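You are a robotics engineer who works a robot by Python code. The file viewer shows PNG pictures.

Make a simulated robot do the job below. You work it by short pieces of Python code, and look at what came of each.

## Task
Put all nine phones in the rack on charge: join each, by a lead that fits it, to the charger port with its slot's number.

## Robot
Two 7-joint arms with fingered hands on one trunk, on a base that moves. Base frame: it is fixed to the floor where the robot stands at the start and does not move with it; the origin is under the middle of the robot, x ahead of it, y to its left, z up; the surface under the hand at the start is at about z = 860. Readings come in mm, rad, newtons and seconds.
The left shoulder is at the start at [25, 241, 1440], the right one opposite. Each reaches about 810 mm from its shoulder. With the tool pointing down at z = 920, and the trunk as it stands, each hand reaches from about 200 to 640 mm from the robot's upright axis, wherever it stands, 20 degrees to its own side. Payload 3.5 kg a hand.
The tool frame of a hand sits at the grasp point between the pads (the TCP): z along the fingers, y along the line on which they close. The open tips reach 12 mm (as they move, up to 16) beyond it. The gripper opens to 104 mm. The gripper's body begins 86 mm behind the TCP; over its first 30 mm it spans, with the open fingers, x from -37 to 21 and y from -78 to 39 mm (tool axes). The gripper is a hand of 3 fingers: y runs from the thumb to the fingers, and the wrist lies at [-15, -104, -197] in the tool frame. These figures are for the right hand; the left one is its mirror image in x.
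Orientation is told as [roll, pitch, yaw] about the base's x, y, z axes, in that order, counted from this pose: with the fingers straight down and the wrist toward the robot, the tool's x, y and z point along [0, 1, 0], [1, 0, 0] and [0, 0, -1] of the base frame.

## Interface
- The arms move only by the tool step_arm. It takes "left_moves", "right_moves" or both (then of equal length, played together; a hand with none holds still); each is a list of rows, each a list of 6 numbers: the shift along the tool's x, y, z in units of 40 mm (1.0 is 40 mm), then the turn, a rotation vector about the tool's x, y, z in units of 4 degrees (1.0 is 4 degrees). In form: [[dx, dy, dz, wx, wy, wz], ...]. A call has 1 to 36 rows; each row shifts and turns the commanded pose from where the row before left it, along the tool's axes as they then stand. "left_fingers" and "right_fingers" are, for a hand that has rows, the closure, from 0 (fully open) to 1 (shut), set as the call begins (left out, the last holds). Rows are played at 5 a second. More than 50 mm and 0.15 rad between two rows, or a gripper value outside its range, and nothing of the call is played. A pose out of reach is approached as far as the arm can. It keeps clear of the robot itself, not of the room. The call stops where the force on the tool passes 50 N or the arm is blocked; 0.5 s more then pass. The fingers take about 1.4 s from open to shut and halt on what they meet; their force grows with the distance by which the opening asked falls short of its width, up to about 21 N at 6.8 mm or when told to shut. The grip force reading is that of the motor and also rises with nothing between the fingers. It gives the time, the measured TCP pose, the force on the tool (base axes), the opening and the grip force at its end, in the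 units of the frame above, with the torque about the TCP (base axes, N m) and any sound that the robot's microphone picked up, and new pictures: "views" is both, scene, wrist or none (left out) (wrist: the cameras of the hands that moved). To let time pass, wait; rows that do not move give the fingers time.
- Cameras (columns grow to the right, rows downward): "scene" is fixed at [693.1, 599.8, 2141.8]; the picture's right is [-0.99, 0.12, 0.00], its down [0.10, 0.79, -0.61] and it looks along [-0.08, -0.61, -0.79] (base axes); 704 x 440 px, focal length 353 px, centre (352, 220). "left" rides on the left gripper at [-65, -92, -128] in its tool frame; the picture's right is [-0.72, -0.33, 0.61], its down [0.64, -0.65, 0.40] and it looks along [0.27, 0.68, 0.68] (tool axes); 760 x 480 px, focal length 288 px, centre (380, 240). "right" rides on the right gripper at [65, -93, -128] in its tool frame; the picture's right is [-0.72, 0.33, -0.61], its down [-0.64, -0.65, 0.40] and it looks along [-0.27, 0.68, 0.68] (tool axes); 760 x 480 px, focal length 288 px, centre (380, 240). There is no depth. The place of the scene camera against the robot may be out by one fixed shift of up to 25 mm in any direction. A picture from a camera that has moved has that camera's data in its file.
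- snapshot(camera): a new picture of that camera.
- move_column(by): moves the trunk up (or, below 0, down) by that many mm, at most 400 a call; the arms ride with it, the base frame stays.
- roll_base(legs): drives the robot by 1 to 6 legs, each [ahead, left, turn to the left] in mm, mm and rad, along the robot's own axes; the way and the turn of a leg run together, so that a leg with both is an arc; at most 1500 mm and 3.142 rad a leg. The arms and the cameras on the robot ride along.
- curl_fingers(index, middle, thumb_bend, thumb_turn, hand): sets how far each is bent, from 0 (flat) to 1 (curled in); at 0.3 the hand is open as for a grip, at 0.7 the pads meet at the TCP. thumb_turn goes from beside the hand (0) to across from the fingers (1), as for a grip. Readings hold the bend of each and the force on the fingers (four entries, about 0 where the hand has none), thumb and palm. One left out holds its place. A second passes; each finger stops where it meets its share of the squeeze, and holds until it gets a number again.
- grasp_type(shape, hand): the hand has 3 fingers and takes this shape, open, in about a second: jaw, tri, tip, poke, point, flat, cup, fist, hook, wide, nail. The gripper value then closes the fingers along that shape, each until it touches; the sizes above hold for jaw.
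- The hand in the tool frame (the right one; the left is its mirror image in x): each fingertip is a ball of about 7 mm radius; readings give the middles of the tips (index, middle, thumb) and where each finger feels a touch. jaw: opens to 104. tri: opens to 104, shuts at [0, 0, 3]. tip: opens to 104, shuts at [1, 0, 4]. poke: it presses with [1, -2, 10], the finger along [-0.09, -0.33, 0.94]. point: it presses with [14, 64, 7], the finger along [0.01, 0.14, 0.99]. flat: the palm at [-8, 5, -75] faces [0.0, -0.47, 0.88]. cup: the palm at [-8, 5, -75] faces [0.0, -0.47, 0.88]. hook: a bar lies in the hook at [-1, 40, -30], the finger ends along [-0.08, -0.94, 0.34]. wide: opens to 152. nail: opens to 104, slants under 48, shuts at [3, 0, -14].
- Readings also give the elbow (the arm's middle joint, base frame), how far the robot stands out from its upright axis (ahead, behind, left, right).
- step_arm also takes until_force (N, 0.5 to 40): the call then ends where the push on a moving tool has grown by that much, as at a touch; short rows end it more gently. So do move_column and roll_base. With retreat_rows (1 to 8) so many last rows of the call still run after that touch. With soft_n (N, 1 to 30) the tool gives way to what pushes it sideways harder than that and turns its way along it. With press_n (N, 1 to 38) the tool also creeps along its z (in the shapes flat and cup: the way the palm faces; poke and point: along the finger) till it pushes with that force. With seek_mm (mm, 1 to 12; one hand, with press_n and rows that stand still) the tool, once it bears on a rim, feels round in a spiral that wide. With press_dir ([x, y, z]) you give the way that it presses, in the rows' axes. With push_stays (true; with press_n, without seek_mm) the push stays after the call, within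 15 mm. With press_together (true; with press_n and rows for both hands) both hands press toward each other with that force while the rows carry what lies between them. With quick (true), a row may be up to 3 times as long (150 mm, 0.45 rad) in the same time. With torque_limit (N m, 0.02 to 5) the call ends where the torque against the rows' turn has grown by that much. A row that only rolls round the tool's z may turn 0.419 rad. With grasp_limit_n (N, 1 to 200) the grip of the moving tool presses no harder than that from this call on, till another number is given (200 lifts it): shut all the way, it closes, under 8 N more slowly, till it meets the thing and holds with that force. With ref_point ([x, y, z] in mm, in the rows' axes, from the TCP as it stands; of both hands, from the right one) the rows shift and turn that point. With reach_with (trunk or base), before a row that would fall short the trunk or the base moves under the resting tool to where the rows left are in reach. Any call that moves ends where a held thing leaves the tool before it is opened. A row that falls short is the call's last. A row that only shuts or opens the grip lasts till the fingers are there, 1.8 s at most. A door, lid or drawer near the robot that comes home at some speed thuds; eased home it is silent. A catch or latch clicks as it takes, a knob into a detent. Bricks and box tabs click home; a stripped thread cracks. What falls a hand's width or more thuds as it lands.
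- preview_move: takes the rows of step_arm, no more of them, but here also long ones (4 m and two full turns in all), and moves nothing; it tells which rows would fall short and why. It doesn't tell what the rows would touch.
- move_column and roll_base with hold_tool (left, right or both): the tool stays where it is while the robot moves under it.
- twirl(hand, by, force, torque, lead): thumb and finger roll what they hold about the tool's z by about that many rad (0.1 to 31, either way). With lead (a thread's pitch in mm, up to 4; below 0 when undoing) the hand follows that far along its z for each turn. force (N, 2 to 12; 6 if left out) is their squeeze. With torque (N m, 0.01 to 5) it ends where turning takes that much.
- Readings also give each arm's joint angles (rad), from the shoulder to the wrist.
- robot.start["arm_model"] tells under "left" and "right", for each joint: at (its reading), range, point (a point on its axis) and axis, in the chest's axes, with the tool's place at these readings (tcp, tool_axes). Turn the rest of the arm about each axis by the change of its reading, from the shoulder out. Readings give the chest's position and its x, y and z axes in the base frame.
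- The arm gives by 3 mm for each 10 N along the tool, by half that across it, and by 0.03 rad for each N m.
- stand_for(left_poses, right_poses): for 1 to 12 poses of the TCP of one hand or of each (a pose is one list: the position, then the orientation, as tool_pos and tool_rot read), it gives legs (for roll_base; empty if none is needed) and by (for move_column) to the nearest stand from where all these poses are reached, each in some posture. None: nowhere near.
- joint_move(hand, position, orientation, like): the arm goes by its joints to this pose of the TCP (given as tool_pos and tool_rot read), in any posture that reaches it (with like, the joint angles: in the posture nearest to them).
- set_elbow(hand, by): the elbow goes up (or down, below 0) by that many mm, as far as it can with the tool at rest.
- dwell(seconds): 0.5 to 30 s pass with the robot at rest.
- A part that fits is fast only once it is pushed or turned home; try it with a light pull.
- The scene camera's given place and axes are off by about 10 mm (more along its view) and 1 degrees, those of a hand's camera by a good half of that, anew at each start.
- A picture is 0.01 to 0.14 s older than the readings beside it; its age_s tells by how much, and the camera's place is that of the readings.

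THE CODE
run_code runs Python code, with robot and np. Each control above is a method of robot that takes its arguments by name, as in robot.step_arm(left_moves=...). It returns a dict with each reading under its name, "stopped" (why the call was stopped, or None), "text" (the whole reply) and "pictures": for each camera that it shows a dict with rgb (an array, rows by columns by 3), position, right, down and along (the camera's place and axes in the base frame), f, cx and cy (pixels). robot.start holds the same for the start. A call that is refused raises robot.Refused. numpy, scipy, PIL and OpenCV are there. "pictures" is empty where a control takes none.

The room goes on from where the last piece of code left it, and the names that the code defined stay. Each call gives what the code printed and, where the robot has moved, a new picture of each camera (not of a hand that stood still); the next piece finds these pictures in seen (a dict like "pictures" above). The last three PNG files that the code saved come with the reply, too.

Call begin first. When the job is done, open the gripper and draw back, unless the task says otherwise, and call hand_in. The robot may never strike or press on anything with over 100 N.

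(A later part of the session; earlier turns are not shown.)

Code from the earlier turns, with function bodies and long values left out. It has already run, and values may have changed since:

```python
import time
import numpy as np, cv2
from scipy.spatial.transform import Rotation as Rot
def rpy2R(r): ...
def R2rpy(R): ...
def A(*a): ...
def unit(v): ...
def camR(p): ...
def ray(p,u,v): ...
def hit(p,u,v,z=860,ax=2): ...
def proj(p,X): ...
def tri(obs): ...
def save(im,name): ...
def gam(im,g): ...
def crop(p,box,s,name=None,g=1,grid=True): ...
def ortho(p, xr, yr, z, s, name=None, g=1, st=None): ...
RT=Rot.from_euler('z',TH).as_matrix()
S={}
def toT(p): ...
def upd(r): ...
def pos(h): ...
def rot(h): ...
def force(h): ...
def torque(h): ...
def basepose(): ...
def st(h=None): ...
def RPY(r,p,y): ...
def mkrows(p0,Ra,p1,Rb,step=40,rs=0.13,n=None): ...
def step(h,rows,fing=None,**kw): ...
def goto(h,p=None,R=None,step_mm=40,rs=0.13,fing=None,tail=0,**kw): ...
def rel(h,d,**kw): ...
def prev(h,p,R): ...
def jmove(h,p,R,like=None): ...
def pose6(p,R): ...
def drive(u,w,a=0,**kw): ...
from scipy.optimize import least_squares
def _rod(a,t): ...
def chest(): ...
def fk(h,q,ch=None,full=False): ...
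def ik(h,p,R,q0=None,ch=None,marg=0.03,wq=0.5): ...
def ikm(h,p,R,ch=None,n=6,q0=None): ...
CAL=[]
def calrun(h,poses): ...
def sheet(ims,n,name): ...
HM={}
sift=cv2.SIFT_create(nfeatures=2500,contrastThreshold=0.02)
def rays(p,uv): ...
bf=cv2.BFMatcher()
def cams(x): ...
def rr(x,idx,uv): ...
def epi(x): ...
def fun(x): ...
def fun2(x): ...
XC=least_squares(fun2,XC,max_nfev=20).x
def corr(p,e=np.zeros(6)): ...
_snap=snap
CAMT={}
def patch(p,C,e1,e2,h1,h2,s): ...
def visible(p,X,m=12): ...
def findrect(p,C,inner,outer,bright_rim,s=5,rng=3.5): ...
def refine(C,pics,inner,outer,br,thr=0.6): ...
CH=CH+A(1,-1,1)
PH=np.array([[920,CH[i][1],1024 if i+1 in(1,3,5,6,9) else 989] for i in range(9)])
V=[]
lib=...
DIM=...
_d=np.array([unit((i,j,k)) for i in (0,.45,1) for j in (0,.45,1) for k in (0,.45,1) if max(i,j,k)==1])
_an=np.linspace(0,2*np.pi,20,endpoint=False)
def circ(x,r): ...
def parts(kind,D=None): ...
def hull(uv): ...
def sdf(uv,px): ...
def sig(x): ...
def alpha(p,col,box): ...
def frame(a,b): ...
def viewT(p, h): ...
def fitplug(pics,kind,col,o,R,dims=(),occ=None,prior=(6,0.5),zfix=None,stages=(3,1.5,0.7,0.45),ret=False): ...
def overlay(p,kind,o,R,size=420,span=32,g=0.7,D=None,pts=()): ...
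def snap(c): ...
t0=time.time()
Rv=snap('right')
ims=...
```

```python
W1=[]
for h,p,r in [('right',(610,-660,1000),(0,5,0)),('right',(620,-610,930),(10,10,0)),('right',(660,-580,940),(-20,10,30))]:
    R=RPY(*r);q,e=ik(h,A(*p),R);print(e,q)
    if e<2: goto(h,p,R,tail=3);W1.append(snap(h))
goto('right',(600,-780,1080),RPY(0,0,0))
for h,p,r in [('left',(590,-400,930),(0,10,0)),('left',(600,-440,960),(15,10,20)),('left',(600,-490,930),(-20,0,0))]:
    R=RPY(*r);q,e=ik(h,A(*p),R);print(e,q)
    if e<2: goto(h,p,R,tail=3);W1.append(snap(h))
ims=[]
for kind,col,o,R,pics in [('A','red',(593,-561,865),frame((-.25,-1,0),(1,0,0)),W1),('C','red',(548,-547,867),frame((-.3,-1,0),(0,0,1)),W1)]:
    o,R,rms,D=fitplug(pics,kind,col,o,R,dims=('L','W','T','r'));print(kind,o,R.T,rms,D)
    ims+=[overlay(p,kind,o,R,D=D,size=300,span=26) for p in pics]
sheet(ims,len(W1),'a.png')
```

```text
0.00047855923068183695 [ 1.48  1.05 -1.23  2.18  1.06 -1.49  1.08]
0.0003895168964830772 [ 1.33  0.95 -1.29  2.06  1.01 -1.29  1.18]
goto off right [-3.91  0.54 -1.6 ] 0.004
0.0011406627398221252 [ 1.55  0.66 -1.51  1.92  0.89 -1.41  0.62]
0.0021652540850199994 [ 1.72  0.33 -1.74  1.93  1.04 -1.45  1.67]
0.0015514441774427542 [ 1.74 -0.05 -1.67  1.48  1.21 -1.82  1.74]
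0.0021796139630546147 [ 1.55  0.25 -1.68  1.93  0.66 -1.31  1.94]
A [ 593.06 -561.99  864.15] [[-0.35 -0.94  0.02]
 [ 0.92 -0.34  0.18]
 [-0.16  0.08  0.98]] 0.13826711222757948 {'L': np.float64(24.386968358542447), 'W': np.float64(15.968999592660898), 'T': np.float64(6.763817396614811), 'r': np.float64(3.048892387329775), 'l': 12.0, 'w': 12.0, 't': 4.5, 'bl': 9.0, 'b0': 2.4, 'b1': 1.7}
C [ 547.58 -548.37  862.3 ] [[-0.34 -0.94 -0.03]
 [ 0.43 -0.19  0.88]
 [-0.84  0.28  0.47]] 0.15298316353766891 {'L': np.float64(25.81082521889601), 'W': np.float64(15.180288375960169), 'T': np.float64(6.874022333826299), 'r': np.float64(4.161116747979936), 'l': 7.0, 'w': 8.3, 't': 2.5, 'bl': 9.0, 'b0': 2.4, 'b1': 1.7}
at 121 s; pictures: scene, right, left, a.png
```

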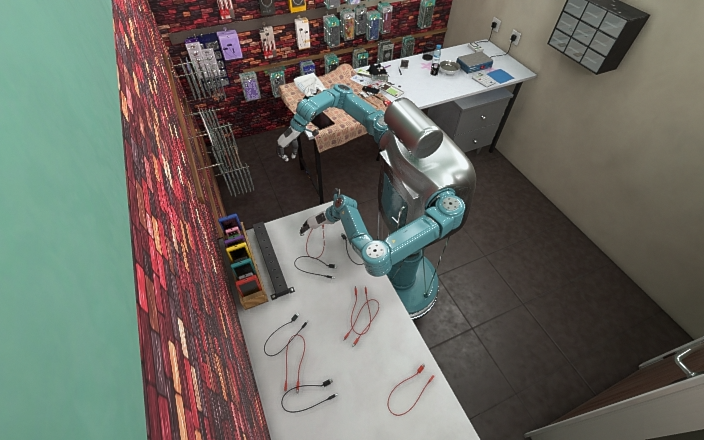

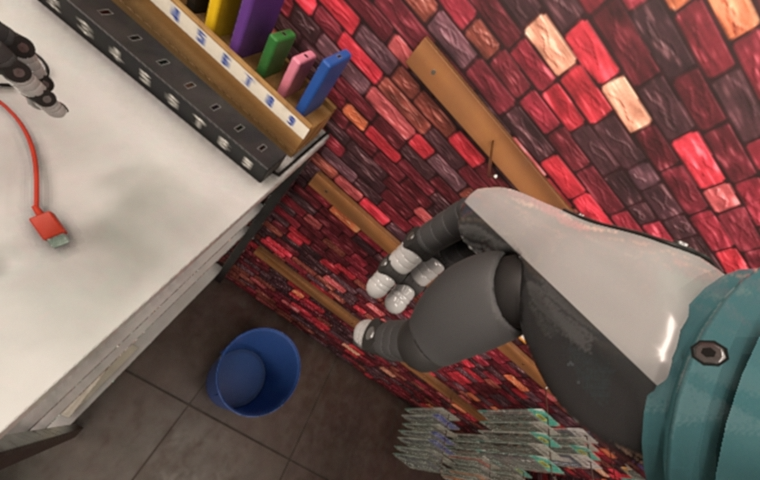

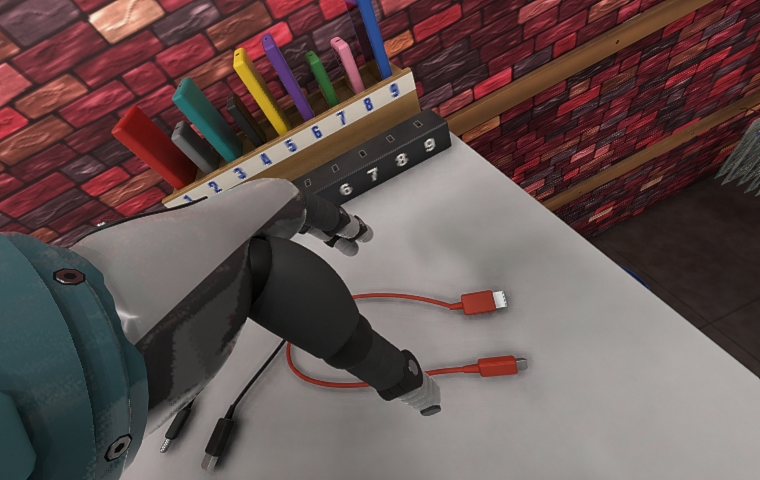

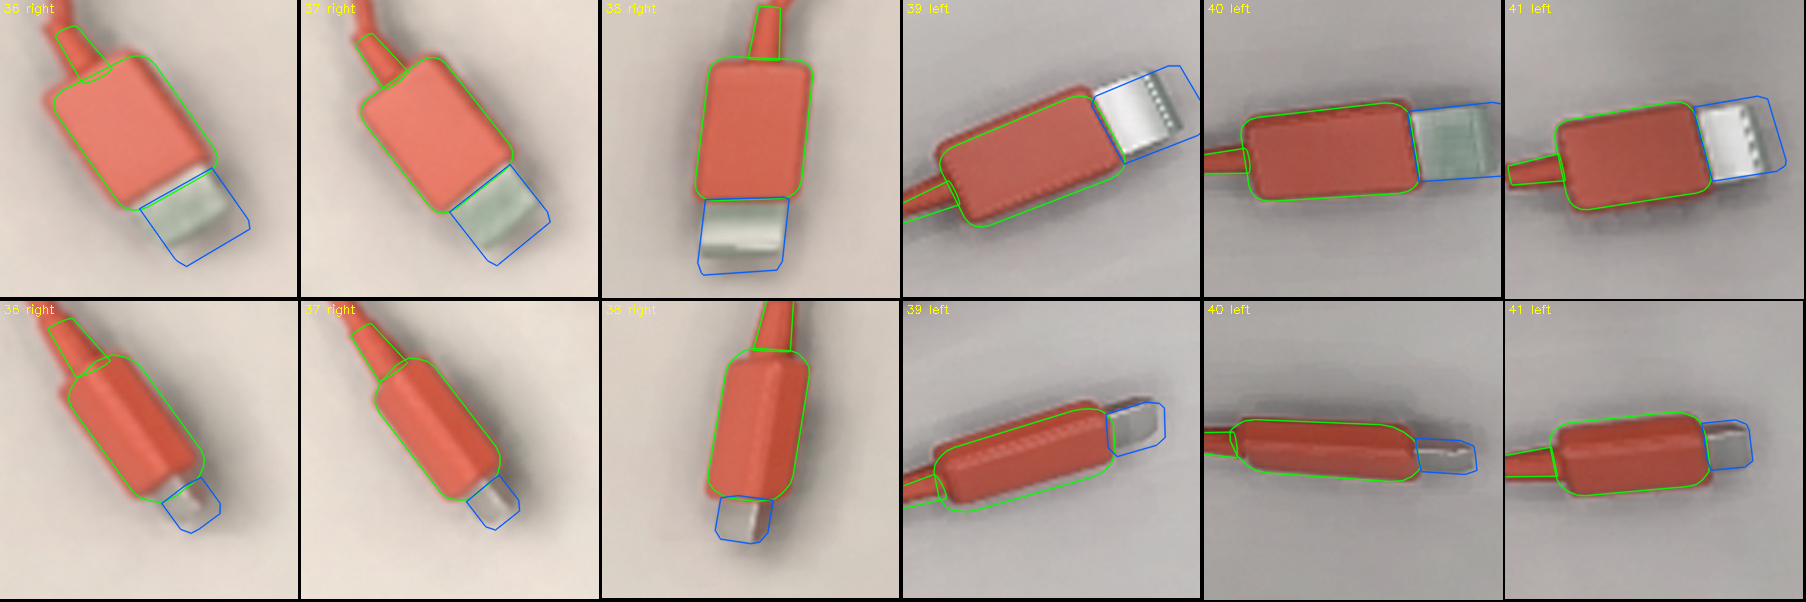

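```python
def portres(p):
    out=[]
    for i in range(9):
        if visible(p,CH[i]):
            X,sc=findrect(p,CH[i],(13,5),(15,7),True)
            if sc>0.6:out.append((i+1,*(proj(p,X)-proj(p,CH[i])).round(1)))
    return np.array(out)
for p in V+[Rv]+W1:
    r=portres(p);print(p['id'],p['cam'],p['age_s'],p['position'],r.T.tolist())
```

```text
22 left 0.035 [ 545.33 -328.87 1138.19] [[1.0, 2.0, 3.0, 4.0, 5.0, 6.0, 7.0], [0.2, 0.3, 0.2, 0.2, 0.4, 0.3, 0.2], [0.0, 0.3, 0.2, 0.4, 0.4, 0.5, 0.6]]
23 left 0.055 [ 546.33 -341.69 1085.83] [[1.0, 2.0, 3.0, 4.0], [-0.2, -0.3, -0.3, -0.2], [-0.0, 0.0, 0.0, -0.1]]
24 left 0.045 [ 515.54 -470.66 1085.  ] [[3.0, 4.0, 5.0, 6.0, 7.0, 8.0], [0.3, 0.4, 0.3, 0.4, 0.5, 0.5], [-0.4, -0.3, -0.5, -0.4, -0.7, -0.5]]
25 left 0.035 [ 561.19 -565.07 1092.48] [[1.0, 2.0, 3.0, 4.0, 5.0, 6.0, 7.0], [0.5, 0.4, 0.7, 0.7, 0.9, 1.1, 1.3], [-0.9, -0.9, -0.8, -1.1, -1.1, -1.1, -1.4]]
35 right 0.023 [ 507.78 -626.68 1217.58] [[1.0, 2.0, 3.0, 4.0, 5.0, 6.0, 7.0, 8.0, 9.0], [-1.2, -1.0, -0.9, -1.0, -0.6, -0.6, -0.5, -0.4, -0.2], [-1.6, -1.6, -1.4, -1.3, -1.3, -1.3, -1.1, -1.0, -1.0]]
36 right 0.029 [ 533.06 -586.83 1145.91] [[3.0, 4.0, 5.0, 6.0, 7.0, 8.0, 9.0], [-0.5, -0.5, -0.5, -0.4, -0.6, -0.5, -0.3], [0.1, -0.0, 0.1, 0.0, 0.0, 0.0, -0.1]]
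37 right 0.035 [ 550.51 -562.82 1090.08] [[3.0, 4.0, 5.0, 6.0, 7.0, 8.0, 9.0], [1.1, 1.0, 1.2, 1.1, 1.0, 1.0, 1.0], [-0.5, -0.4, -0.1, -0.2, -0.0, 0.1, 0.1]]
38 right 0.045 [ 539.96 -519.45 1058.92] [[2.0, 3.0, 4.0, 5.0, 6.0], [-0.5, -0.7, -0.7, -0.7, -0.5], [1.0, 0.8, 0.8, 0.7, 0.6]]
39 left 0.035 [ 518.38 -470.72 1086.24] [[3.0, 4.0, 5.0, 6.0, 7.0, 8.0], [-1.1, -1.1, -1.0, -1.0, -0.9, -0.9], [-0.8, -0.7, -0.9, -0.9, -0.9, -1.0]]
40 left 0.026 [ 563.24 -564.34 1090.66] [[1.0, 2.0, 3.0, 4.0, 5.0, 6.0, 7.0], [1.1, 1.1, 1.4, 1.5, 1.6, 2.0, 2.2], [-1.5, -1.4, -1.5, -1.5, -1.6, -1.7, -1.9]]
41 left 0.034 [ 500.36 -510.31 1083.83] [[6.0, 7.0, 8.0, 9.0], [0.4, 0.5, 0.6, 0.7], [0.5, 0.5, 0.5, 0.5]]
at 121 s; pictures: none, as the robot has not moved
```

```python
def feats(p):
    if 'kp' not in p:
        k,d=sift.detectAndCompute(cv2.cvtColor(p['rgb'],cv2.COLOR_RGB2GRAY),HM[p['cam']]);p['kp']=np.array([x.pt for x in k])-0.25;p['de']=d
    return p['kp'],p['de']
ALL=CAL+V+[Rv]+W1
pairs=[];pidx=[]
for i in range(len(ALL)):
  for j in range(i+1,len(ALL)):
    (k1,e1),(k2,e2)=feats(ALL[i]),feats(ALL[j])
    mm=[a for a,b in bf.knnMatch(e1,e2,k=2) if a.distance<0.75*b.distance]
    if not mm:continue
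    a=np.array([x.queryIdx for x in mm]);b=np.array([x.trainIdx for x in mm])
    d1=rays(ALL[i],k1[a]);d2=rays(ALL[j],k2[b]);t=ALL[j]['position']-ALL[i]['position']
    c=(d1*d2).sum(1);s1=((d1@t)-c*(d2@t))/(1-c*c+1e-9);s2=(c*(d1@t)-(d2@t))/(1-c*c+1e-9)
    X1=ALL[i]['position']+d1*s1[:,None];X2=ALL[j]['position']+d2*s2[:,None]
    ok=(s1>100)&(s2>100)&(s1<900)&(np.linalg.norm(X1-X2,axis=1)<0.012*s1)&(c<0.998)&(X1[:,0]<1100)&(X1[:,0]>770)
    for k in np.where(ok)[0]:pairs.append((i,j,*k1[a[k]],*k2[b[k]]));pidx.append((i,a[k],j,b[k]))
pairs=np.array(pairs);pidx=np.array(pidx);print(len(pairs))
I=pairs[:,0].astype(int);J=pairs[:,1].astype(int)
cid=np.array([0 if p['cam']=='left' else 1 for p in ALL])
CP=np.array([p['raw'][0] for p in ALL]);CR=np.array([p['raw'][1] for p in ALL])
def fun3(x):
    r=epi(x);r=np.sign(r)*np.sqrt(np.log1p((r/0.3)**2))
    c=x[:20].reshape(2,10);e=x[20:].reshape(-1,6)
    return np.r_[r,(c/np.array([8,8,8,12,12,12,.02,.02,.05,.05])).ravel(),(e/np.array([.7,.7,.7,2,2,2])).ravel()]
x0=np.r_[XC,np.zeros(6*(len(ALL)-len(CAL)))]
t0=time.time();XA=least_squares(fun3,x0,max_nfev=25).x;print(time.time()-t0,XA[:20].reshape(2,10),np.median(np.abs(epi(XA))))
for p,e in zip(ALL,XA[20:].reshape(-1,6)):
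    R=p['raw'][1];print(p['id'],p['cam'],p['tp'].round(0),(R@e[:3]).round(1),(R@e[3:]).round(1))
```

```text
44273
81.55881905555725 [[  0.17  -3.07 -12.32   1.79   2.98   0.62   0.    -0.     0.01  -0.04]
 [  0.32  -8.32  -7.59   7.97  -5.35  14.82   0.    -0.     0.     0.01]] 0.07516429775174638
3 right [ 702. -600. 1100.] [-0.4 -0.4  0.2] [-0.1  0.6  0.2]
4 right [ 739. -559. 1059.] [-0.4  0.1 -0.1] [-0.5  0.6  0. ]
5 right [ 739. -499. 1128.] [0.4 0.2 0.1] [-0.6  0.2 -0.1]
6 right [ 721. -480. 1041.] [ 0.7 -0.2  0.2] [ 1.5 -0.5 -0.6]
7 right [ 739. -642. 1041.] [-0.3  0.1 -0. ] [-0.3  0.3 -0.3]
8 right [ 723. -679. 1121.] [-0.6  0.3  0.1] [ 0.1 -0.1  0.6]
9 right [ 758. -560. 1148.] [0.4 0.4 0.1] [-1.1  0.5  0.8]
10 right [ 741. -560. 1000.] [0.  0.2 0.8] [-1.  -0.1  0.6]
11 right [ 759. -600. 1121.] [-0.1  0.3 -0.2] [ 1.2  0.1 -0.6]
12 left [ 698. -303. 1100.] [ 0.6  0.1 -0.2] [0.9 0.7 0.5]
13 left [ 741. -339. 1060.] [-0.1 -0.4  0.1] [-1.2  0.9 -0.5]
14 left [ 738. -399. 1131.] [-0.2 -0.2  0.2] [ 0.2 -1.6 -0.2]
15 left [ 722. -420. 1040.] [ 0.5 -0.4 -0.1] [0.7 1.2 0.3]
16 left [ 740. -261. 1041.] [-0.4  0.8 -0.5] [-1.2 -0.9 -0.8]
17 left [ 720. -241. 1119.] [ 0.1 -0.1 -0.7] [ 1.3 -0.5  0.8]
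18 left [ 761. -339. 1151.] [-0.  -0.6  0.7] [-0.9  1.3 -0.4]
19 left [ 741. -441. 1102.] [ 0.1 -0.2 -0.1] [ 1.8  0.7 -1.3]
20 left [ 740. -360.  998.] [-1.4  0.3 -0.3] [-0.7 -0.8 -0.8]
21 left [ 756. -319. 1120.] [ 1.2  0.4 -0.2] [ 0.2 -1.7 -0.9]
22 left [ 645. -259.  998.] [-0.5 -0.2 -0.1] [-0.  -2.5  0.5]
23 left [ 620. -271.  932.] [ 0.4 -0.2 -0. ] [-0.5  0.8 -0.9]
24 left [ 589. -399.  931.] [ 0.3 -0.   0.1] [-0.1  0.3  1.1]
25 left [ 600. -441.  961.] [-0.2  0.7  0.4] [-0.6  0.1  0.7]
35 right [ 601. -700. 1079.] [-0.1 -1.4 -1.3] [ 1.1 -0.1 -0.4]
36 right [ 613. -660. 1002.] [-0.2 -0.5  0.1] [ 0.8 -1.3 -0.5]
37 right [ 616. -609.  928.] [-0.4  1.  -0.4] [-1.7  0.1  0.4]
38 right [ 660. -581.  940.] [0.2 0.3 0.7] [0.7 0.6 0.1]
39 left [ 590. -402.  931.] [-0.4 -1.1 -0.7] [0.7 1.2 1.6]
40 left [ 601. -439.  961.] [-0.2  0.9  0.8] [0.2 0.2 2. ]
41 left [ 599. -491.  929.] [ 1.1 -0.1  0.2] [-0.4 -0.7  0.3]
at 121 s; pictures: none, as the robot has not moved
```

```python
HE={'left':XA[:6].copy(),'right':XA[10:16].copy()}
for p,e in zip(ALL,XA[20:].reshape(-1,6)):corr(p,e)
for h in ('left','right'):
    ps=[corr(dict(p)) for p in ALL if p['cam']==h]
    CAMT[h]=(np.mean([p['tR'].T@(p['position']-p['tp']) for p in ps],0),Rot.from_matrix([p['tR'].T@camR(p) for p in ps]).mean().as_matrix())
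good=np.abs(epi(XA))<0.4
par={}
def fnd(a):
    while par.setdefault(a,a)!=a:par[a]=par[par[a]];a=par[a]
    return a
for i,a,j,b in pidx[good]:par[fnd((i,a))]=fnd((j,b))
tr={}
for k in list(par):tr.setdefault(fnd(k),[]).append(k)
MX=[];MD=[];MI=[]
for t in tr.values():
    if len(t)<3:continue
    X,res=tri([(ALL[i],*ALL[i]['kp'][a]) for i,a in t]);e=np.linalg.norm(res,axis=1)
    ds=np.array([unit(X-ALL[i]['position']) for i,a in t])
    if np.median(e)<0.35 and e.max()<1.2 and (ds@ds.T).min()<0.985:
        for i,a in t:MD.append(ALL[i]['de'][a]);MI.append(len(MX))
        MX.append(X)
MX=np.array(MX);MD=np.array(MD);MI=np.array(MI);print(len(MX),np.histogram(MX[:,0],[700,800,850,880,900,960,980,990,1000,1010,1100])[0])
for i in range(9):
    CH[i],n,e=refine(CH[i],ALL,(13,5),(15,7),True)
    if i!=3:PH[i],n,e=refine(PH[i],ALL,(8,3) if i+1 in (1,3,5,6,9) else (5,5),(9,4) if i+1 in (1,3,5,6,9) else (6,6),False)
print(CH);print(PH)
lib=r'''
def localize(p,verbose=False,ports=True):
    if p['cam']=='scene':return p
    k,d=sift.detectAndCompute(cv2.cvtColor(p['rgb'],cv2.COLOR_RGB2GRAY),None)
    if d is None or len(k)<5:p['nloc']=0;return p
    k=np.array([x.pt for x in k])-0.25
    corr(p);uv=proj(p,MX);dep=(MX-p['position'])@p['along'];vis=(dep>30)&(uv[:,0]>0)&(uv[:,0]<760)&(uv[:,1]>0)&(uv[:,1]<480)
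    sel=np.where(vis[MI])[0];Xs=[];us=[]
    if len(sel)>2:
        gate=(np.linalg.norm(k[:,None]-uv[MI[sel]][None],axis=2)<3+900/dep[MI[sel]][None]).astype(np.uint8)
        for m in bf.match(d,MD[sel],mask=gate):
            if m.distance<230:Xs.append(MX[MI[sel[m.trainIdx]]]);us.append(k[m.queryIdx])
    Xs=np.array(Xs).reshape(-1,3);us=np.array(us).reshape(-1,2);wt=np.ones(len(Xs))
    def solve(Xs,us,wt,e0):
        def f(e,sc):
            q=corr(dict(p),e);r=((proj(q,Xs)-us));n=np.linalg.norm(r,axis=1)+1e-9
            r=r*(wt*np.sqrt(np.log1p((n/sc)**2))/n)[:,None]
            return np.r_[r.ravel(),e/A(.7,.7,.7,1.5,1.5,1.5)]
        for sc in(1.5,0.5):e0=least_squares(f,e0,args=(sc,),max_nfev=20).x
        return e0
    e=solve(Xs,us,wt,np.zeros(6));corr(p,e)
    if ports:
        for i in range(9):
            if (i+1) not in FULLC and visible(p,CH[i]):
                X,sc=findrect(p,CH[i],(13,5),(15,7),True,rng=2)
                if sc>0.7:Xs=np.vstack([Xs,CH[i]]);us=np.vstack([us,proj(p,X)]);wt=np.r_[wt,2.5]
        e=solve(Xs,us,wt,e);corr(p,e)
    n=np.linalg.norm(proj(p,Xs)-us,axis=1) if len(Xs) else np.zeros(0);p['nloc']=int((n<0.7).sum());p['err']=e
    # the tool pose that this implies
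    t,Rc=CAMT[p['cam']];tR=camR(p)@Rc.T;p['vt']=(p['position']-tR@t,tR)
    if 'hands' in p:p['hands'][p['cam']]=p['vt']
    if verbose:print('loc',p['id'],p['nloc'],len(Xs),e)
    return p
FULLC=set()
def look(c): return localize(snap(c))
'''
open('lib4.py','w').write(lib); exec(lib)
t0=time.time()
for p in W1: localize(p,True)
print(time.time()-t0)
ims=[]
for kind,col,o,R,pics in [('A','red',(593,-561,865),frame((-.25,-1,0),(1,0,0)),W1),('C','red',(548,-547,867),frame((-.3,-1,0),(0,0,1)),W1)]:
    o,R,rms,D=fitplug(pics,kind,col,o,R,dims=('L','W','T','r'));print(kind,o,R.T,rms,D)
    ims+=[overlay(p,kind,o,R,D=D,size=300,span=26) for p in pics]
sheet(ims,len(W1),'a.png')
```

```text
2826 [  81   26   95   23   14    0    2 2061  523    1]
[[ 816.78 -306.    897.09]
 [ 816.77 -343.98  897.08]
 [ 816.72 -381.92  897.05]
 [ 816.68 -419.89  897.08]
 [ 816.68 -457.85  897.09]
 [ 816.64 -495.81  897.12]
 [ 816.65 -533.76  897.1 ]
 [ 816.56 -571.74  897.13]
 [ 816.47 -609.7   897.16]]
[[ 921.67 -306.15 1022.99]
 [ 922.17 -344.16  987.79]
 [ 921.72 -382.09 1022.96]
 [ 921.6  -419.6   988.3 ]
 [ 921.66 -457.96 1022.94]
 [ 921.48 -495.92 1023.02]
 [ 921.41 -533.75  988.1 ]
 [ 921.72 -572.    987.87]
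 [ 921.44 -609.83 1023.06]]
loc 36 375 386 [ 0.29  0.44 -0.14  0.97  0.5   1.26]
loc 37 194 212 [-1.06 -0.13 -0.01 -0.45  0.98 -1.23]
loc 38 261 292 [ 0.46 -0.41 -0.27  0.38 -0.26  0.42]
loc 39 338 348 [ 1.4  -0.17 -0.04 -1.91 -0.19 -0.64]
loc 40 334 347 [-1.3   0.7  -0.13 -1.53 -0.07 -0.88]
loc 41 343 369 [-0.37 -0.79  0.61  0.66 -0.21 -0.6 ]
9.960060834884644
A [ 592.12 -560.9   868.7 ] [[-0.35 -0.94  0.03]
 [ 0.91 -0.33  0.27]
 [-0.24  0.12  0.96]] 0.07342734142312264 {'L': np.float64(23.383794923889884), 'W': np.float64(15.502932055639997), 'T': np.float64(6.644798797988187), 'r': np.float64(2.2250125709460016), 'l': 12.0, 'w': 12.0, 't': 4.5, 'bl': 9.0, 'b0': 2.4, 'b1': 1.7}
C [ 547.58 -547.52  867.7 ] [[-0.34 -0.94 -0.01]
 [ 0.37 -0.14  0.92]
 [-0.86  0.31  0.39]] 0.07805099087614159 {'L': np.float64(23.993135204551375), 'W': np.float64(12.353918186889777), 'T': np.float64(7.288393494152547), 'r': np.float64(2.5551037302823962), 'l': 7.0, 'w': 8.3, 't': 2.5, 'bl': 9.0, 'b0': 2.4, 'b1': 1.7}
at 121 s; pictures: a.png
```

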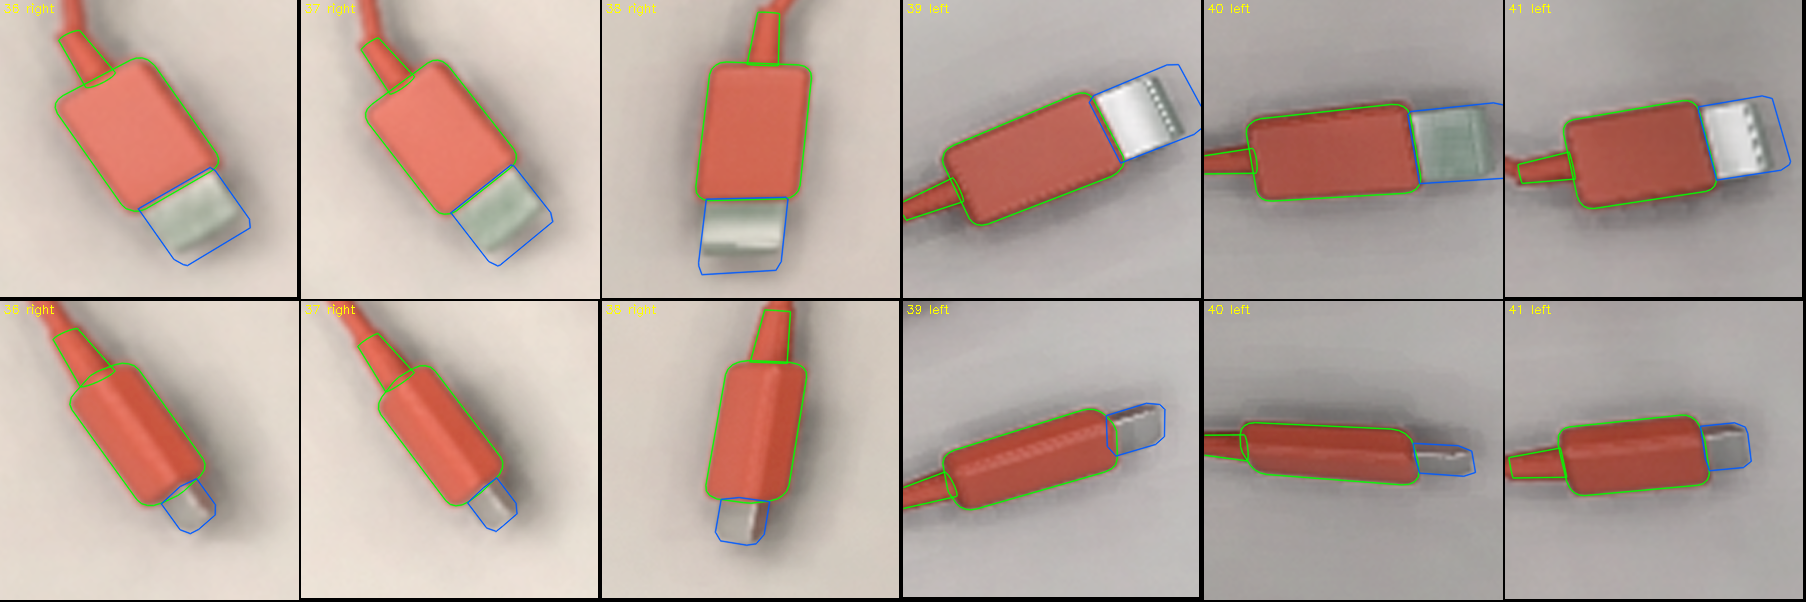

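```python
DIM['A'].update(L=23.5,W=15.6,T=7.0,r=2.0,l=9.5,w=12,t=4.5)
DIM['C'].update(L=23.7,W=12.2,T=7.0,r=2.3,l=7,w=8.3,t=2.5)
ims=[]
for kind,o,R,pics in [('A',(494,-447,868),frame((.1,-1,0),(1,0,0)),[V[2],V[3],W1[3],W1[4]]),('A',(586,-315,868),frame((-.8,.6,0),(0,1,0)),[V[0],V[1],CAL[6],W1[5]]),('B',(613,-274,868),frame((-.8,.6,0),(0,1,0)),[V[0],V[1],CAL[6],W1[5]])]:
    o,R,rms,D=fitplug(pics,kind,'black',o,R,dims=('L','W','T') if kind=='A' else ('L','W'),stages=(6,3,1.5,.7,.45));print(kind,o,R.T,rms,D)
    ims+=[overlay(p,kind,o,R,D=D,size=300,span=26) for p in pics]
sheet(ims,4,'a.png')
upd(robot.grasp_type(shape='tip',hand='left'));step('left',[[0]*6]*3,0.75)
goto('left',(720,-520,890),RPY(0,0,0),tail=2);st('left')
r=step('left',[[0,0,1.5/40,0,0,0]]*25,until_force=2.0);print(r['text'])
p=look('left');print(p['vt'][0],pos('left'),S['left_fingertips'])
rel('left',(0,0,50))
```

```text
A [ 494.29 -448.64  868.18] [[ 0.14 -0.97  0.2 ]
 [ 0.87  0.22  0.45]
 [-0.48  0.11  0.87]] 0.1610860107619957 {'L': np.float64(26.394909478328277), 'W': np.float64(14.998907699091891), 'T': np.float64(10.519775564871498), 'r': 2.0, 'l': 9.5, 'w': 12, 't': 4.5, 'bl': 9.0, 'b0': 2.4, 'b1': 1.7}
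A [ 586.38 -315.02  861.84] [[-0.84  0.55 -0.03]
 [ 0.55  0.83 -0.08]
 [-0.02 -0.08 -1.  ]] 0.15997870068992756 {'L': np.float64(25.775978254479302), 'W': np.float64(14.874520147587386), 'T': np.float64(14.575117605057871), 'r': 2.0, 'l': 9.5, 'w': 12, 't': 4.5, 'bl': 9.0, 'b0': 2.4, 'b1': 1.7}
B [ 614.31 -272.87  862.83] [[-0.79  0.6  -0.1 ]
 [ 0.58  0.8   0.19]
 [ 0.2   0.09 -0.98]] 0.17299021476264675 {'L': np.float64(27.557673196319776), 'W': np.float64(11.817215210648062), 'T': 9.0, 'r': 1.2, 'l': 9.0, 'w': 4.5, 't': 4.5, 'bl': 9.0, 'b0': 2.4, 'b1': 1.7}
left p [ 721.04 -519.83  891.2 ] rpy [-0.1 -0.2 -0.1] F [-0.1  0.2 -0.1] w 27.9 gf 0.2 q [ 1.54 -0.16 -1.68  1.04  0.82 -1.23  1.38]
STOP stopped in row 15 (left hand): the force on the tool changed by as much as was asked; the commanded pose now lies on the row's line, as far along as the tool got
t: 128.8
left_tool_pos: [837.4, -295.7, 872.9]
left_tool_rot: [-0.003, -0.005, 0.283]
left_wrist_force: [0.0, 0.0, 2.1]
left_torque: [-0.01, 0.04, -0.01]
left_grip_width: 22.8
left_gripper_force: 0.1
left_shape: tip
left_bend: [0.59, 0.93, 0.61, 1.0]
left_finger forces: [0.9, 0.0, 0.0, 0.0, 1.2, 0.1]
left_fingertips: [[-0.4, 18.8, 3.3], [8.9, -3.5, -46.4], [0.3, -21.8, 3.9]]
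left_touch: [[-2.9, 22.2, 13.5], -, [-3.7, -25.2, 13.2]]
left_joint angles: [1.461, -0.169, -1.634, 1.002, 0.733, -1.225, 1.363]
left_elbow: [542.0, -111.1, 1115.8]
right_tool_pos: [795.5, -580.1, 1081.2]
right_tool_rot: [-0.001, 0.001, 0.293]
right_wrist_force: [0.0, -0.3, 0.4]
right_torque: [-0.02, 0.01, 0.0]
right_grip_width: 12.4
right_gripper_force: 0.2
right_shape: jaw
right_bend: [0.64, 0.64, 0.65, 1.0]
right_finger forces: [0.1, 0.0, 0.0, 0.1, 0.0, 0.0]
right_fingertips: [[6.3, 14.7, 4.6], [-11.4, 14.7, 4.1], [-0.6, -15.9, 3.5]]
right_joint angles: [1.602, 1.403, -1.127, 2.122, 1.316, -1.375, 0.705]
right_elbow: [537.5, -834.4, 1191.9]
left joints allow a turn about the tool's z of: [1.396, -0.349]
trunk travel left (down, up): [-286.0, 468.0]
robot x, y, heading: [249.6, -360.6, 0.279]
stands out: [630.0, 240.0, 301.0, 601.0]
chest position: [296.5, -347.5, 1191.7]
chest axes: [[0.9517, 0.2741, -0.1385], [-0.2768, 0.9609, 0.0], [0.1331, 0.0383, 0.9904]]
stopped in row 15 (left hand): the force on the tool changed by as much as was asked; the commanded pose now lies on the row's line, as far along as the tool got
[ 720.99 -519.99  872.7 ] [ 719.96 -519.93  872.9 ] [[-0.4, 18.8, 3.3], [8.9, -3.5, -46.4], [0.3, -21.8, 3.9]]
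at 130 s; pictures: scene, left, a.png
```

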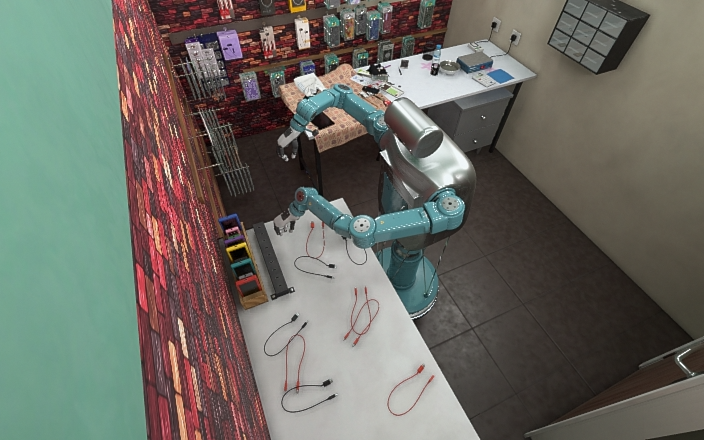

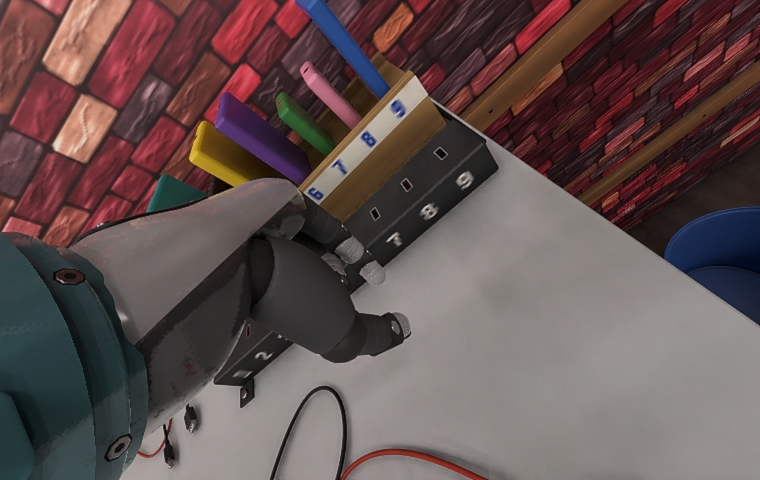

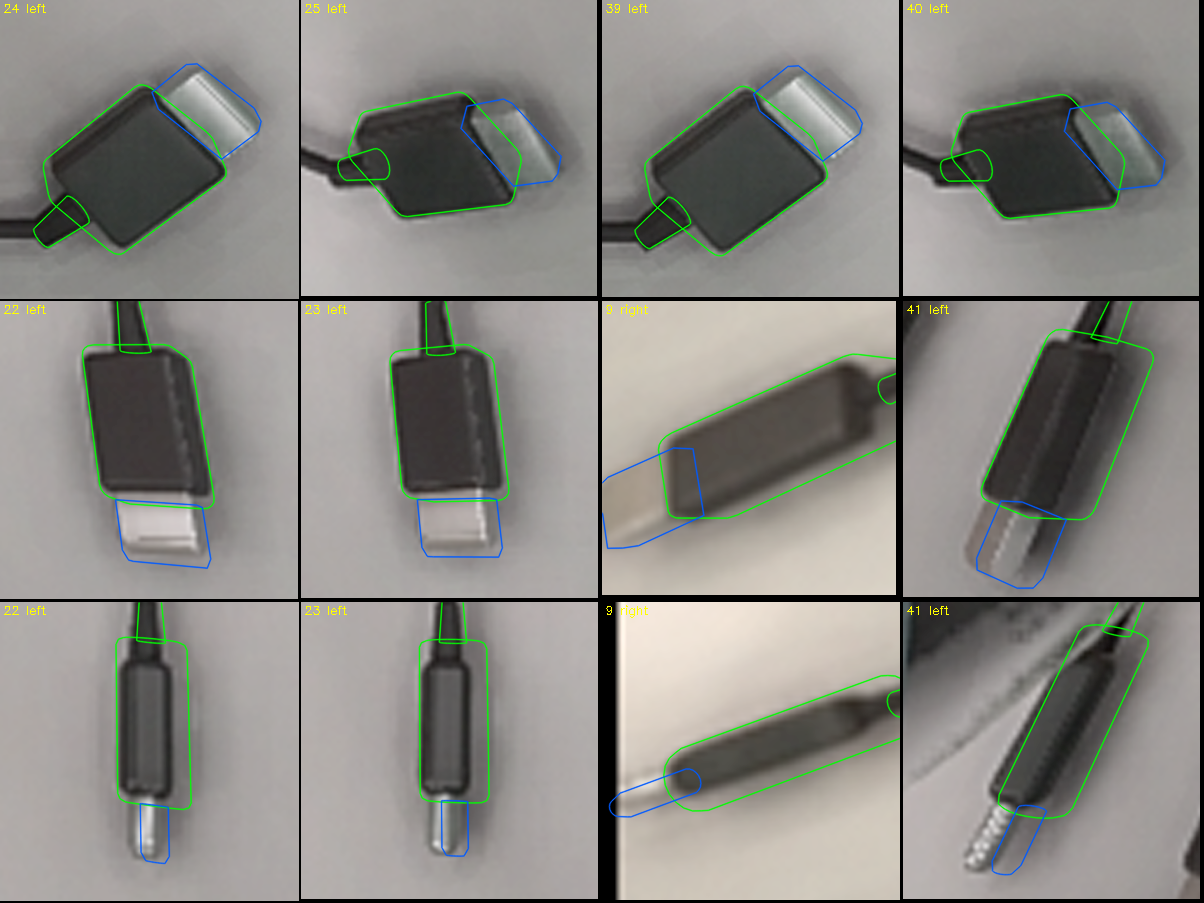

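```python
lib=r'''
ZT=859.7
CMD={}
def sync(h=None):
    for hh in([h] if h else['left','right']):CMD[hh]=(pos(hh),rot(hh))
def applyrows(h,rows):
    p,R=CMD[h]
    for r in rows:p=p+R@np.array(r[:3])*40;R=R@Rot.from_rotvec(np.radians(4*np.array(r[3:]))).as_matrix()
    CMD[h]=(p,R)
def step(h,rows,fing=None,quiet=False,**kw):
    for i in range(0,len(rows),36):
        a={h+'_moves':rows[i:i+36]}
        if fing is not None:a[h+'_fingers']=float(fing)
        r=upd(robot.step_arm(**a,**kw));applyrows(h,rows[i:i+36])
        if r['stopped'] or any(k in kw for k in('press_n','soft_n','seek_mm')):sync(h)
        if 'sound' in r or 'heard' in r['text']:print('SOUND',[l for l in r['text'].split('\n') if 'sound' in l or 'heard' in l])
        if r['stopped']:
            if not quiet:print('STOP',r['stopped'][:200])
            break
    return r
def goto(h,p=None,R=None,step_mm=40,rs=0.13,fing=None,tail=1,**kw):
    p=CMD[h][0] if p is None else np.array(p,float); R=CMD[h][1] if R is None else R
    r=step(h,mkrows(*CMD[h],p,R,step_mm,rs)+[[0]*6]*tail,fing,**kw)
    d=pos(h)-p;da=Rot.from_matrix(rot(h)@R.T).as_rotvec()
    if not r['stopped']:
        if np.linalg.norm(d)>4 or np.linalg.norm(da)>0.03:print('goto off',h,d,da.round(3))
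        else:CMD[h]=(CMD[h][0]+0.2*d,Rot.from_rotvec(0.2*da).as_matrix()@CMD[h][1])
    return r
def rel(h,d,dR=None,about=None,**kw):
    p,R=CMD[h];p2=p+np.array(d,float);R2=R
    if dR is not None:
        R2=dR@R
        if about is not None:p2=p2+(dR@(p-about)-(p-about))
    return step(h,mkrows(p,R,p2,R2,kw.pop('step_mm',40),kw.pop('rs',0.13))+[[0]*6]*kw.pop('tail',1),kw.pop('fing',None),**kw)
def hold(h,n=2,fing=None,**kw): return step(h,[[0]*6]*n,fing,**kw)
def shape(h,s,f=None):
    upd(robot.grasp_type(shape=s,hand=h))
    if f is not None:hold(h,2,f)
_drive=drive;_jmove=jmove
def drive(*a,**k):
    r=_drive(*a,**k);sync();return r
def jmove(h,*a,**k):
    r=_jmove(h,*a,**k);sync(h);return r
def column(by,**k):
    r=upd(robot.move_column(by=by,**k));sync()
    if r['stopped']:print('STOP',r['stopped'])
    return r
DOWN=A(0,0,-1);SG={'left':-1,'right':1}
PIN=A(0,-0.5,3.5)
def pickR(h,a,gam_deg):
    a=unit([a[0],a[1],0]);g=np.radians(gam_deg);z=np.cos(g)*DOWN+np.sin(g)*a;x=SG[h]*(a*np.cos(g)-DOWN*np.sin(g))
    return np.c_[x,np.cross(z,x),z]
def fs(h):
    print(h,'w',S[h+'_grip_width'],'gf',S[h+'_gripper_force'],'ff',S[h+'_finger forces'],'tips',S[h+'_fingertips'],'touch',[l for l in S['text'].split('\n') if l.startswith(h+'_touch')],'F',force(h).round(1))
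def alpha(p,col,box):
    x0,y0,x1,y1=box;im=p['rgb'][y0:y1,x0:x1].astype(float)
    if col=='red':
        d=im[...,0]-im[...,1];bg=np.percentile(d,25);fg=np.percentile(d[d>bg+35],45) if (d>bg+35).sum()>10 else bg+90
        return np.clip(((d-bg)/(fg-bg)-.5)*1.7+.5,0,1)
    g=im.mean(2);bg=np.percentile(g,75);k=g<0.48*bg;fg=np.percentile(g[k],50) if k.sum()>10 else 50
    mid=fg+0.33*(bg-fg)
    return np.clip((mid-g)/(0.28*(bg-fg))+.5,0,1)
'''
open('lib5.py','w').write(lib); exec(lib); sync()
for p in V:localize(p)
ims=[]
for kind,o,R,pics in [('A',(494,-447,868),frame((.1,-1,0),(1,0,0)),[V[2],V[3],W1[3],W1[4]]),('A',(586,-315,868),frame((-.8,.6,0),(0,1,0)),[V[0],V[1],CAL[6],W1[5]]),('B',(613,-274,868),frame((-.8,.6,0),(0,1,0)),[V[0],V[1],CAL[6],W1[5]])]:
    o,R,rms,D=fitplug(pics,kind,'black',o,R,dims=('L','W','T') if kind=='A' else ('L','W'),stages=(4,2,1.2,.7,.45));print(kind,o,R.T,rms,D)
    ims+=[overlay(p,kind,o,R,D=D,size=300,span=26) for p in pics]
sheet(ims,4,'a.png')
oA,RA,_=fitplug(W1,'A','red',(592.1,-560.9,868.7),frame((-.35,-.94,0),(.91,-.33,.27)));print(oA,RA.T)
G=oA-12*RA[:,0]
for g in (40,50,60):
    R=pickR('left',RA[:,0],g);q,e=ik('left',G-R@PIN,R);print(g,e,q,fk('left',q,full=True)[2][[3,5]])
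```

```text
A [ 493.87 -448.39  866.85] [[ 0.13 -0.99  0.11]
 [ 0.91  0.16  0.39]
 [-0.4   0.05  0.91]] 0.13799872118695614 {'L': np.float64(24.68961681396978), 'W': np.float64(15.113159803630527), 'T': np.float64(9.798488876090198), 'r': 2.0, 'l': 9.5, 'w': 12, 't': 4.5, 'bl': 9.0, 'b0': 2.4, 'b1': 1.7}
A [ 586.69 -315.14  862.19] [[-0.83  0.55 -0.05]
 [ 0.55  0.83 -0.04]
 [ 0.02 -0.07 -1.  ]] 0.13973907325630436 {'L': np.float64(24.97261446900358), 'W': np.float64(14.794600939418723), 'T': np.float64(13.20355605806689), 'r': 2.0, 'l': 9.5, 'w': 12, 't': 4.5, 'bl': 9.0, 'b0': 2.4, 'b1': 1.7}
B [ 614.61 -272.07  863.32] [[-0.81  0.59 -0.02]
 [ 0.59  0.8  -0.12]
 [-0.05 -0.11 -0.99]] 0.1633791367790948 {'L': np.float64(26.098704959745586), 'W': np.float64(9.981421086691094), 'T': 9.0, 'r': 1.2, 'l': 9.0, 'w': 4.5, 't': 4.5, 'bl': 9.0, 'b0': 2.4, 'b1': 1.7}
[ 592.19 -560.96  868.46] [[-0.35 -0.94  0.04]
 [ 0.88 -0.31  0.36]
 [-0.32  0.16  0.93]]
40 0.0019466941802725973 [ 1.14  0.3  -1.45  1.66  0.68 -0.69  1.38] [[ 459.53 -116.96 1031.31]
 [ 548.29 -381.69 1012.1 ]]
50 0.0019964267545407757 [ 1.07  0.34 -1.43  1.61  0.79 -0.49  1.32] [[ 447.06 -104.6  1017.65]
 [ 556.31 -360.25  985.51]]
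60 0.003073118018257355 [ 1.09  0.37 -1.52  1.54  0.96 -0.23  1.28] [[ 447.24  -97.13 1021.25]
 [ 562.59 -343.46  955.34]]
at 130 s; pictures: a.png
```

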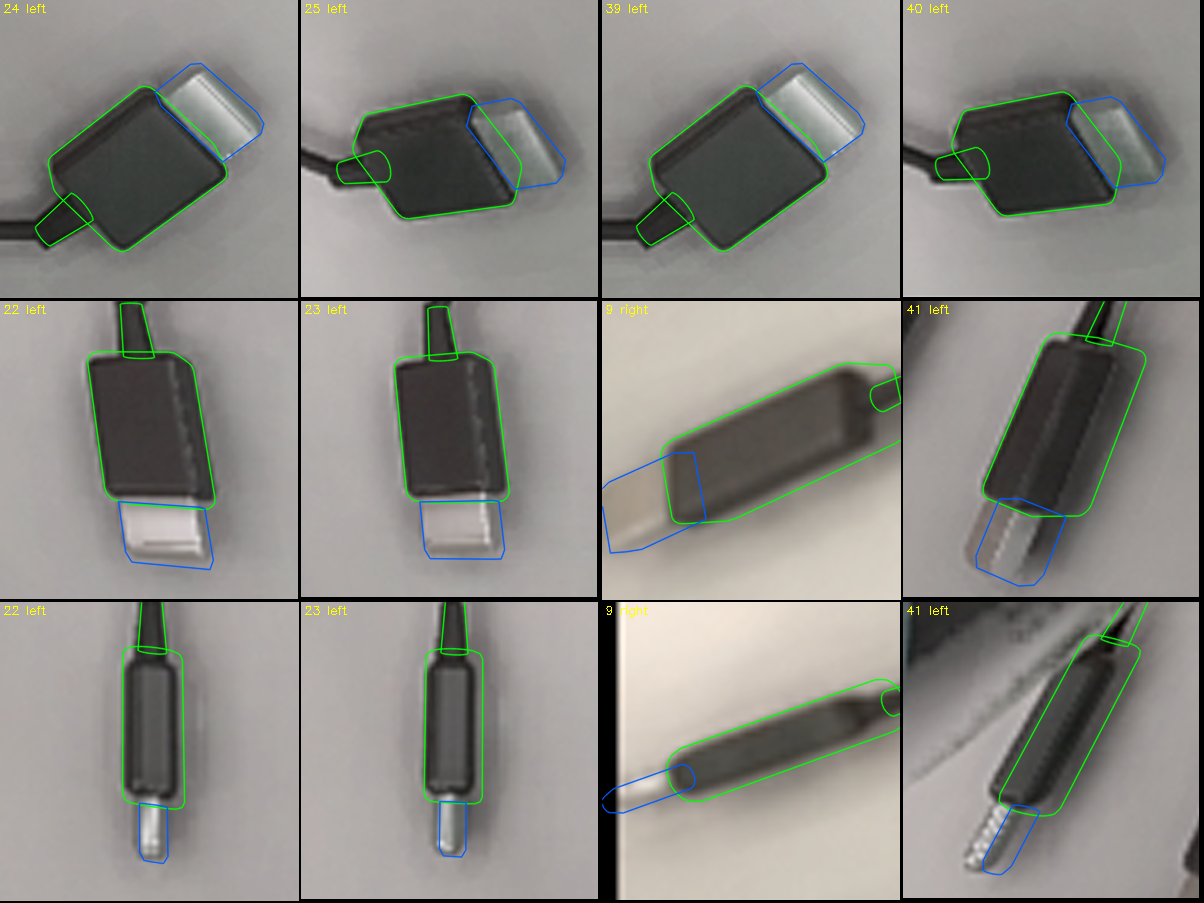

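```python
R=pickR('left',RA[:,0],55);G=oA-13*RA[:,0]
hold('left',2,0.70)
goto('left',G-R@PIN+A(0,0,70),R)
goto('left',G-R@PIN+A(0,0,16),R,step_mm=20,tail=2);st('left');fs('left');print(RT.T@np.array(S['left_elbow']))
goto('right',(640,-720,960),RPY(10,5,10),tail=2)
pl=look('left');pr=look('right');print(pl['nloc'],pr['nloc'],pl['vt'][0])
def tipsW(p,h): return [p['hands'][h][0]+p['hands'][h][1]@t for t in p['tips'][h][[0,2]]]
sheet([overlay(p,'A',oA,RA,size=600,span=50,pts=tipsW(pl,'left')) for p in (pl,pr)],2,'a.png')
```

```text
left p [ 597.08 -546.86  885.  ] rpy [-54.7   0.  -20.4] F [-0.8  0.5  0.6] w 28.7 gf 0.1 q [ 1.07  0.37 -1.41  1.63  0.86 -0.43  1.3 ]
left w 28.7 gf 0.1 ff [0.0, 0.0, 0.0, 0.0, 0.0, 0.0] tips [[0.2, 21.5, 3.4], [8.9, -3.5, -46.4], [0.0, -23.7, 3.2]] touch [] F [-0.8  0.5  0.6]
[ 444.68  -98.14 1019.4 ]
97 149 [ 596.54 -546.59  886.71]
at 135 s; pictures: scene, right, left, a.png
```

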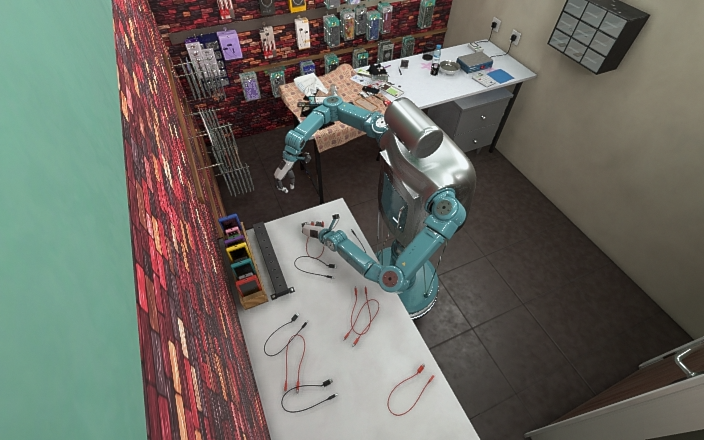

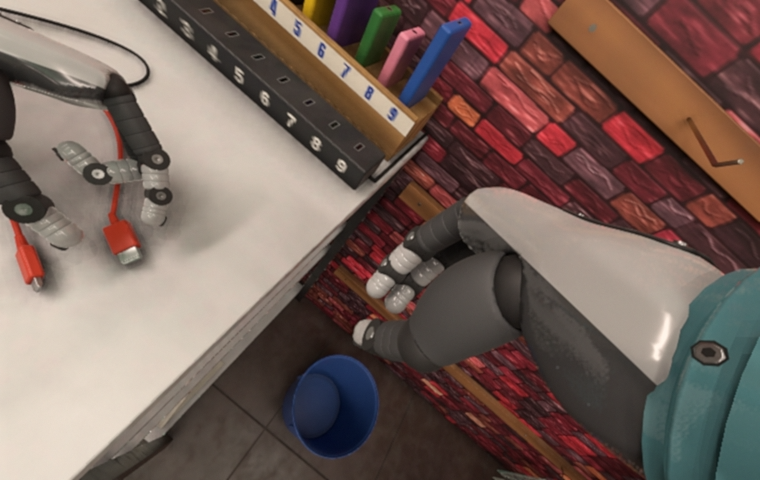

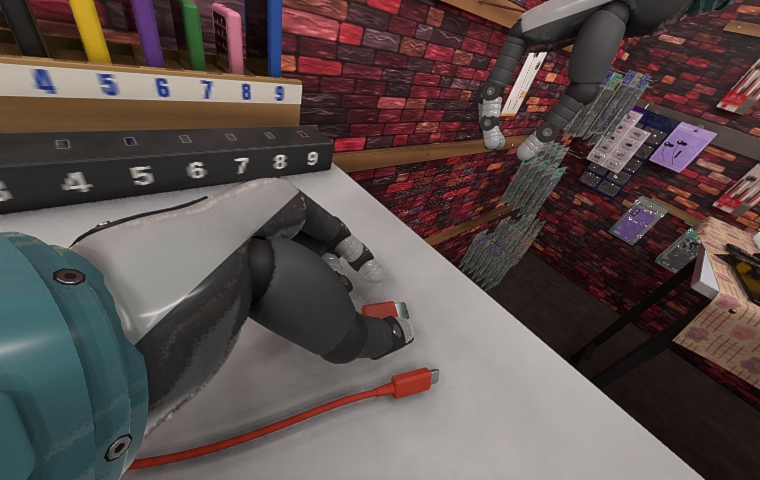

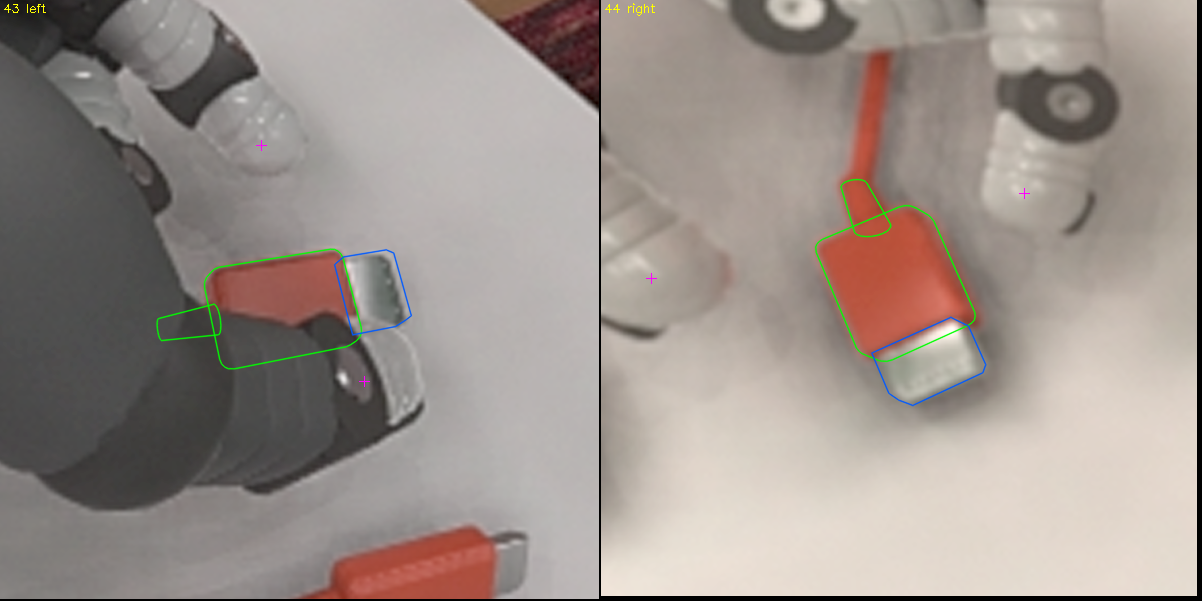

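```python
r=rel('left',(0,0,-17),step_mm=2,until_force=1.5,tail=0);st('left');fs('left')
pl=look('left');print('pinch',pl['vt'][0]+pl['vt'][1]@PIN,G)
hold('left',4,1.0,grasp_limit_n=12);fs('left')
hold('left',3);fs('left')
pl=look('left');pr=look('right')
sheet([overlay(p,'A',oA,RA,size=600,span=50,pts=tipsW(pl,'left')) for p in (pl,pr)],2,'a.png')
```

```text
STOP stopped in row 9 (left hand): the force on the tool changed by as much as was asked; the commanded pose now lies on the row's line, as far along as the tool got
left p [ 598.38 -546.31  870.7 ] rpy [-54.7   0.1 -20.4] F [0.7 0.2 0.3] w 29.3 gf 0.1 q [ 1.07  0.36 -1.45  1.58  0.85 -0.38  1.3 ]
left w 29.3 gf 0.1 ff [0.2, 0.0, 0.0, 0.0, 0.7, 0.1] tips [[0.2, 21.5, 3.4], [8.9, -3.5, -46.4], [-0.8, -22.8, 2.5]] touch ['left_touch: [-, -, [4.7, -24.5, 11.6]]'] F [0.7 0.2 0.3]
pinch [ 596.08 -549.82  868.84] [ 596.74 -548.8   867.95]
left w 10.2 gf 4.8 ff [5.5, 0.0, 0.0, 0.1, 6.2, 0.1] tips [[-1.7, 11.5, 3.9], [9.0, -3.4, -50.4], [-1.0, -15.0, 3.2]] touch ['left_touch: [[1.1, 6.8, 4.5], -, [1.1, -10.2, 5.6]]'] F [0.4 0.8 1. ]
left w 10.3 gf 5.0 ff [5.0, 0.0, 0.0, 0.1, 5.4, 0.0] tips [[-1.7, 11.5, 3.9], [9.7, -2.6, -56.3], [-1.0, -15.0, 3.2]] touch ['left_touch: [[0.7, 6.9, 5.2], -, [0.9, -9.0, 4.7]]'] F [ 0.6 -0.2  1.5]
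at 140 s; pictures: scene, left, a.png
```

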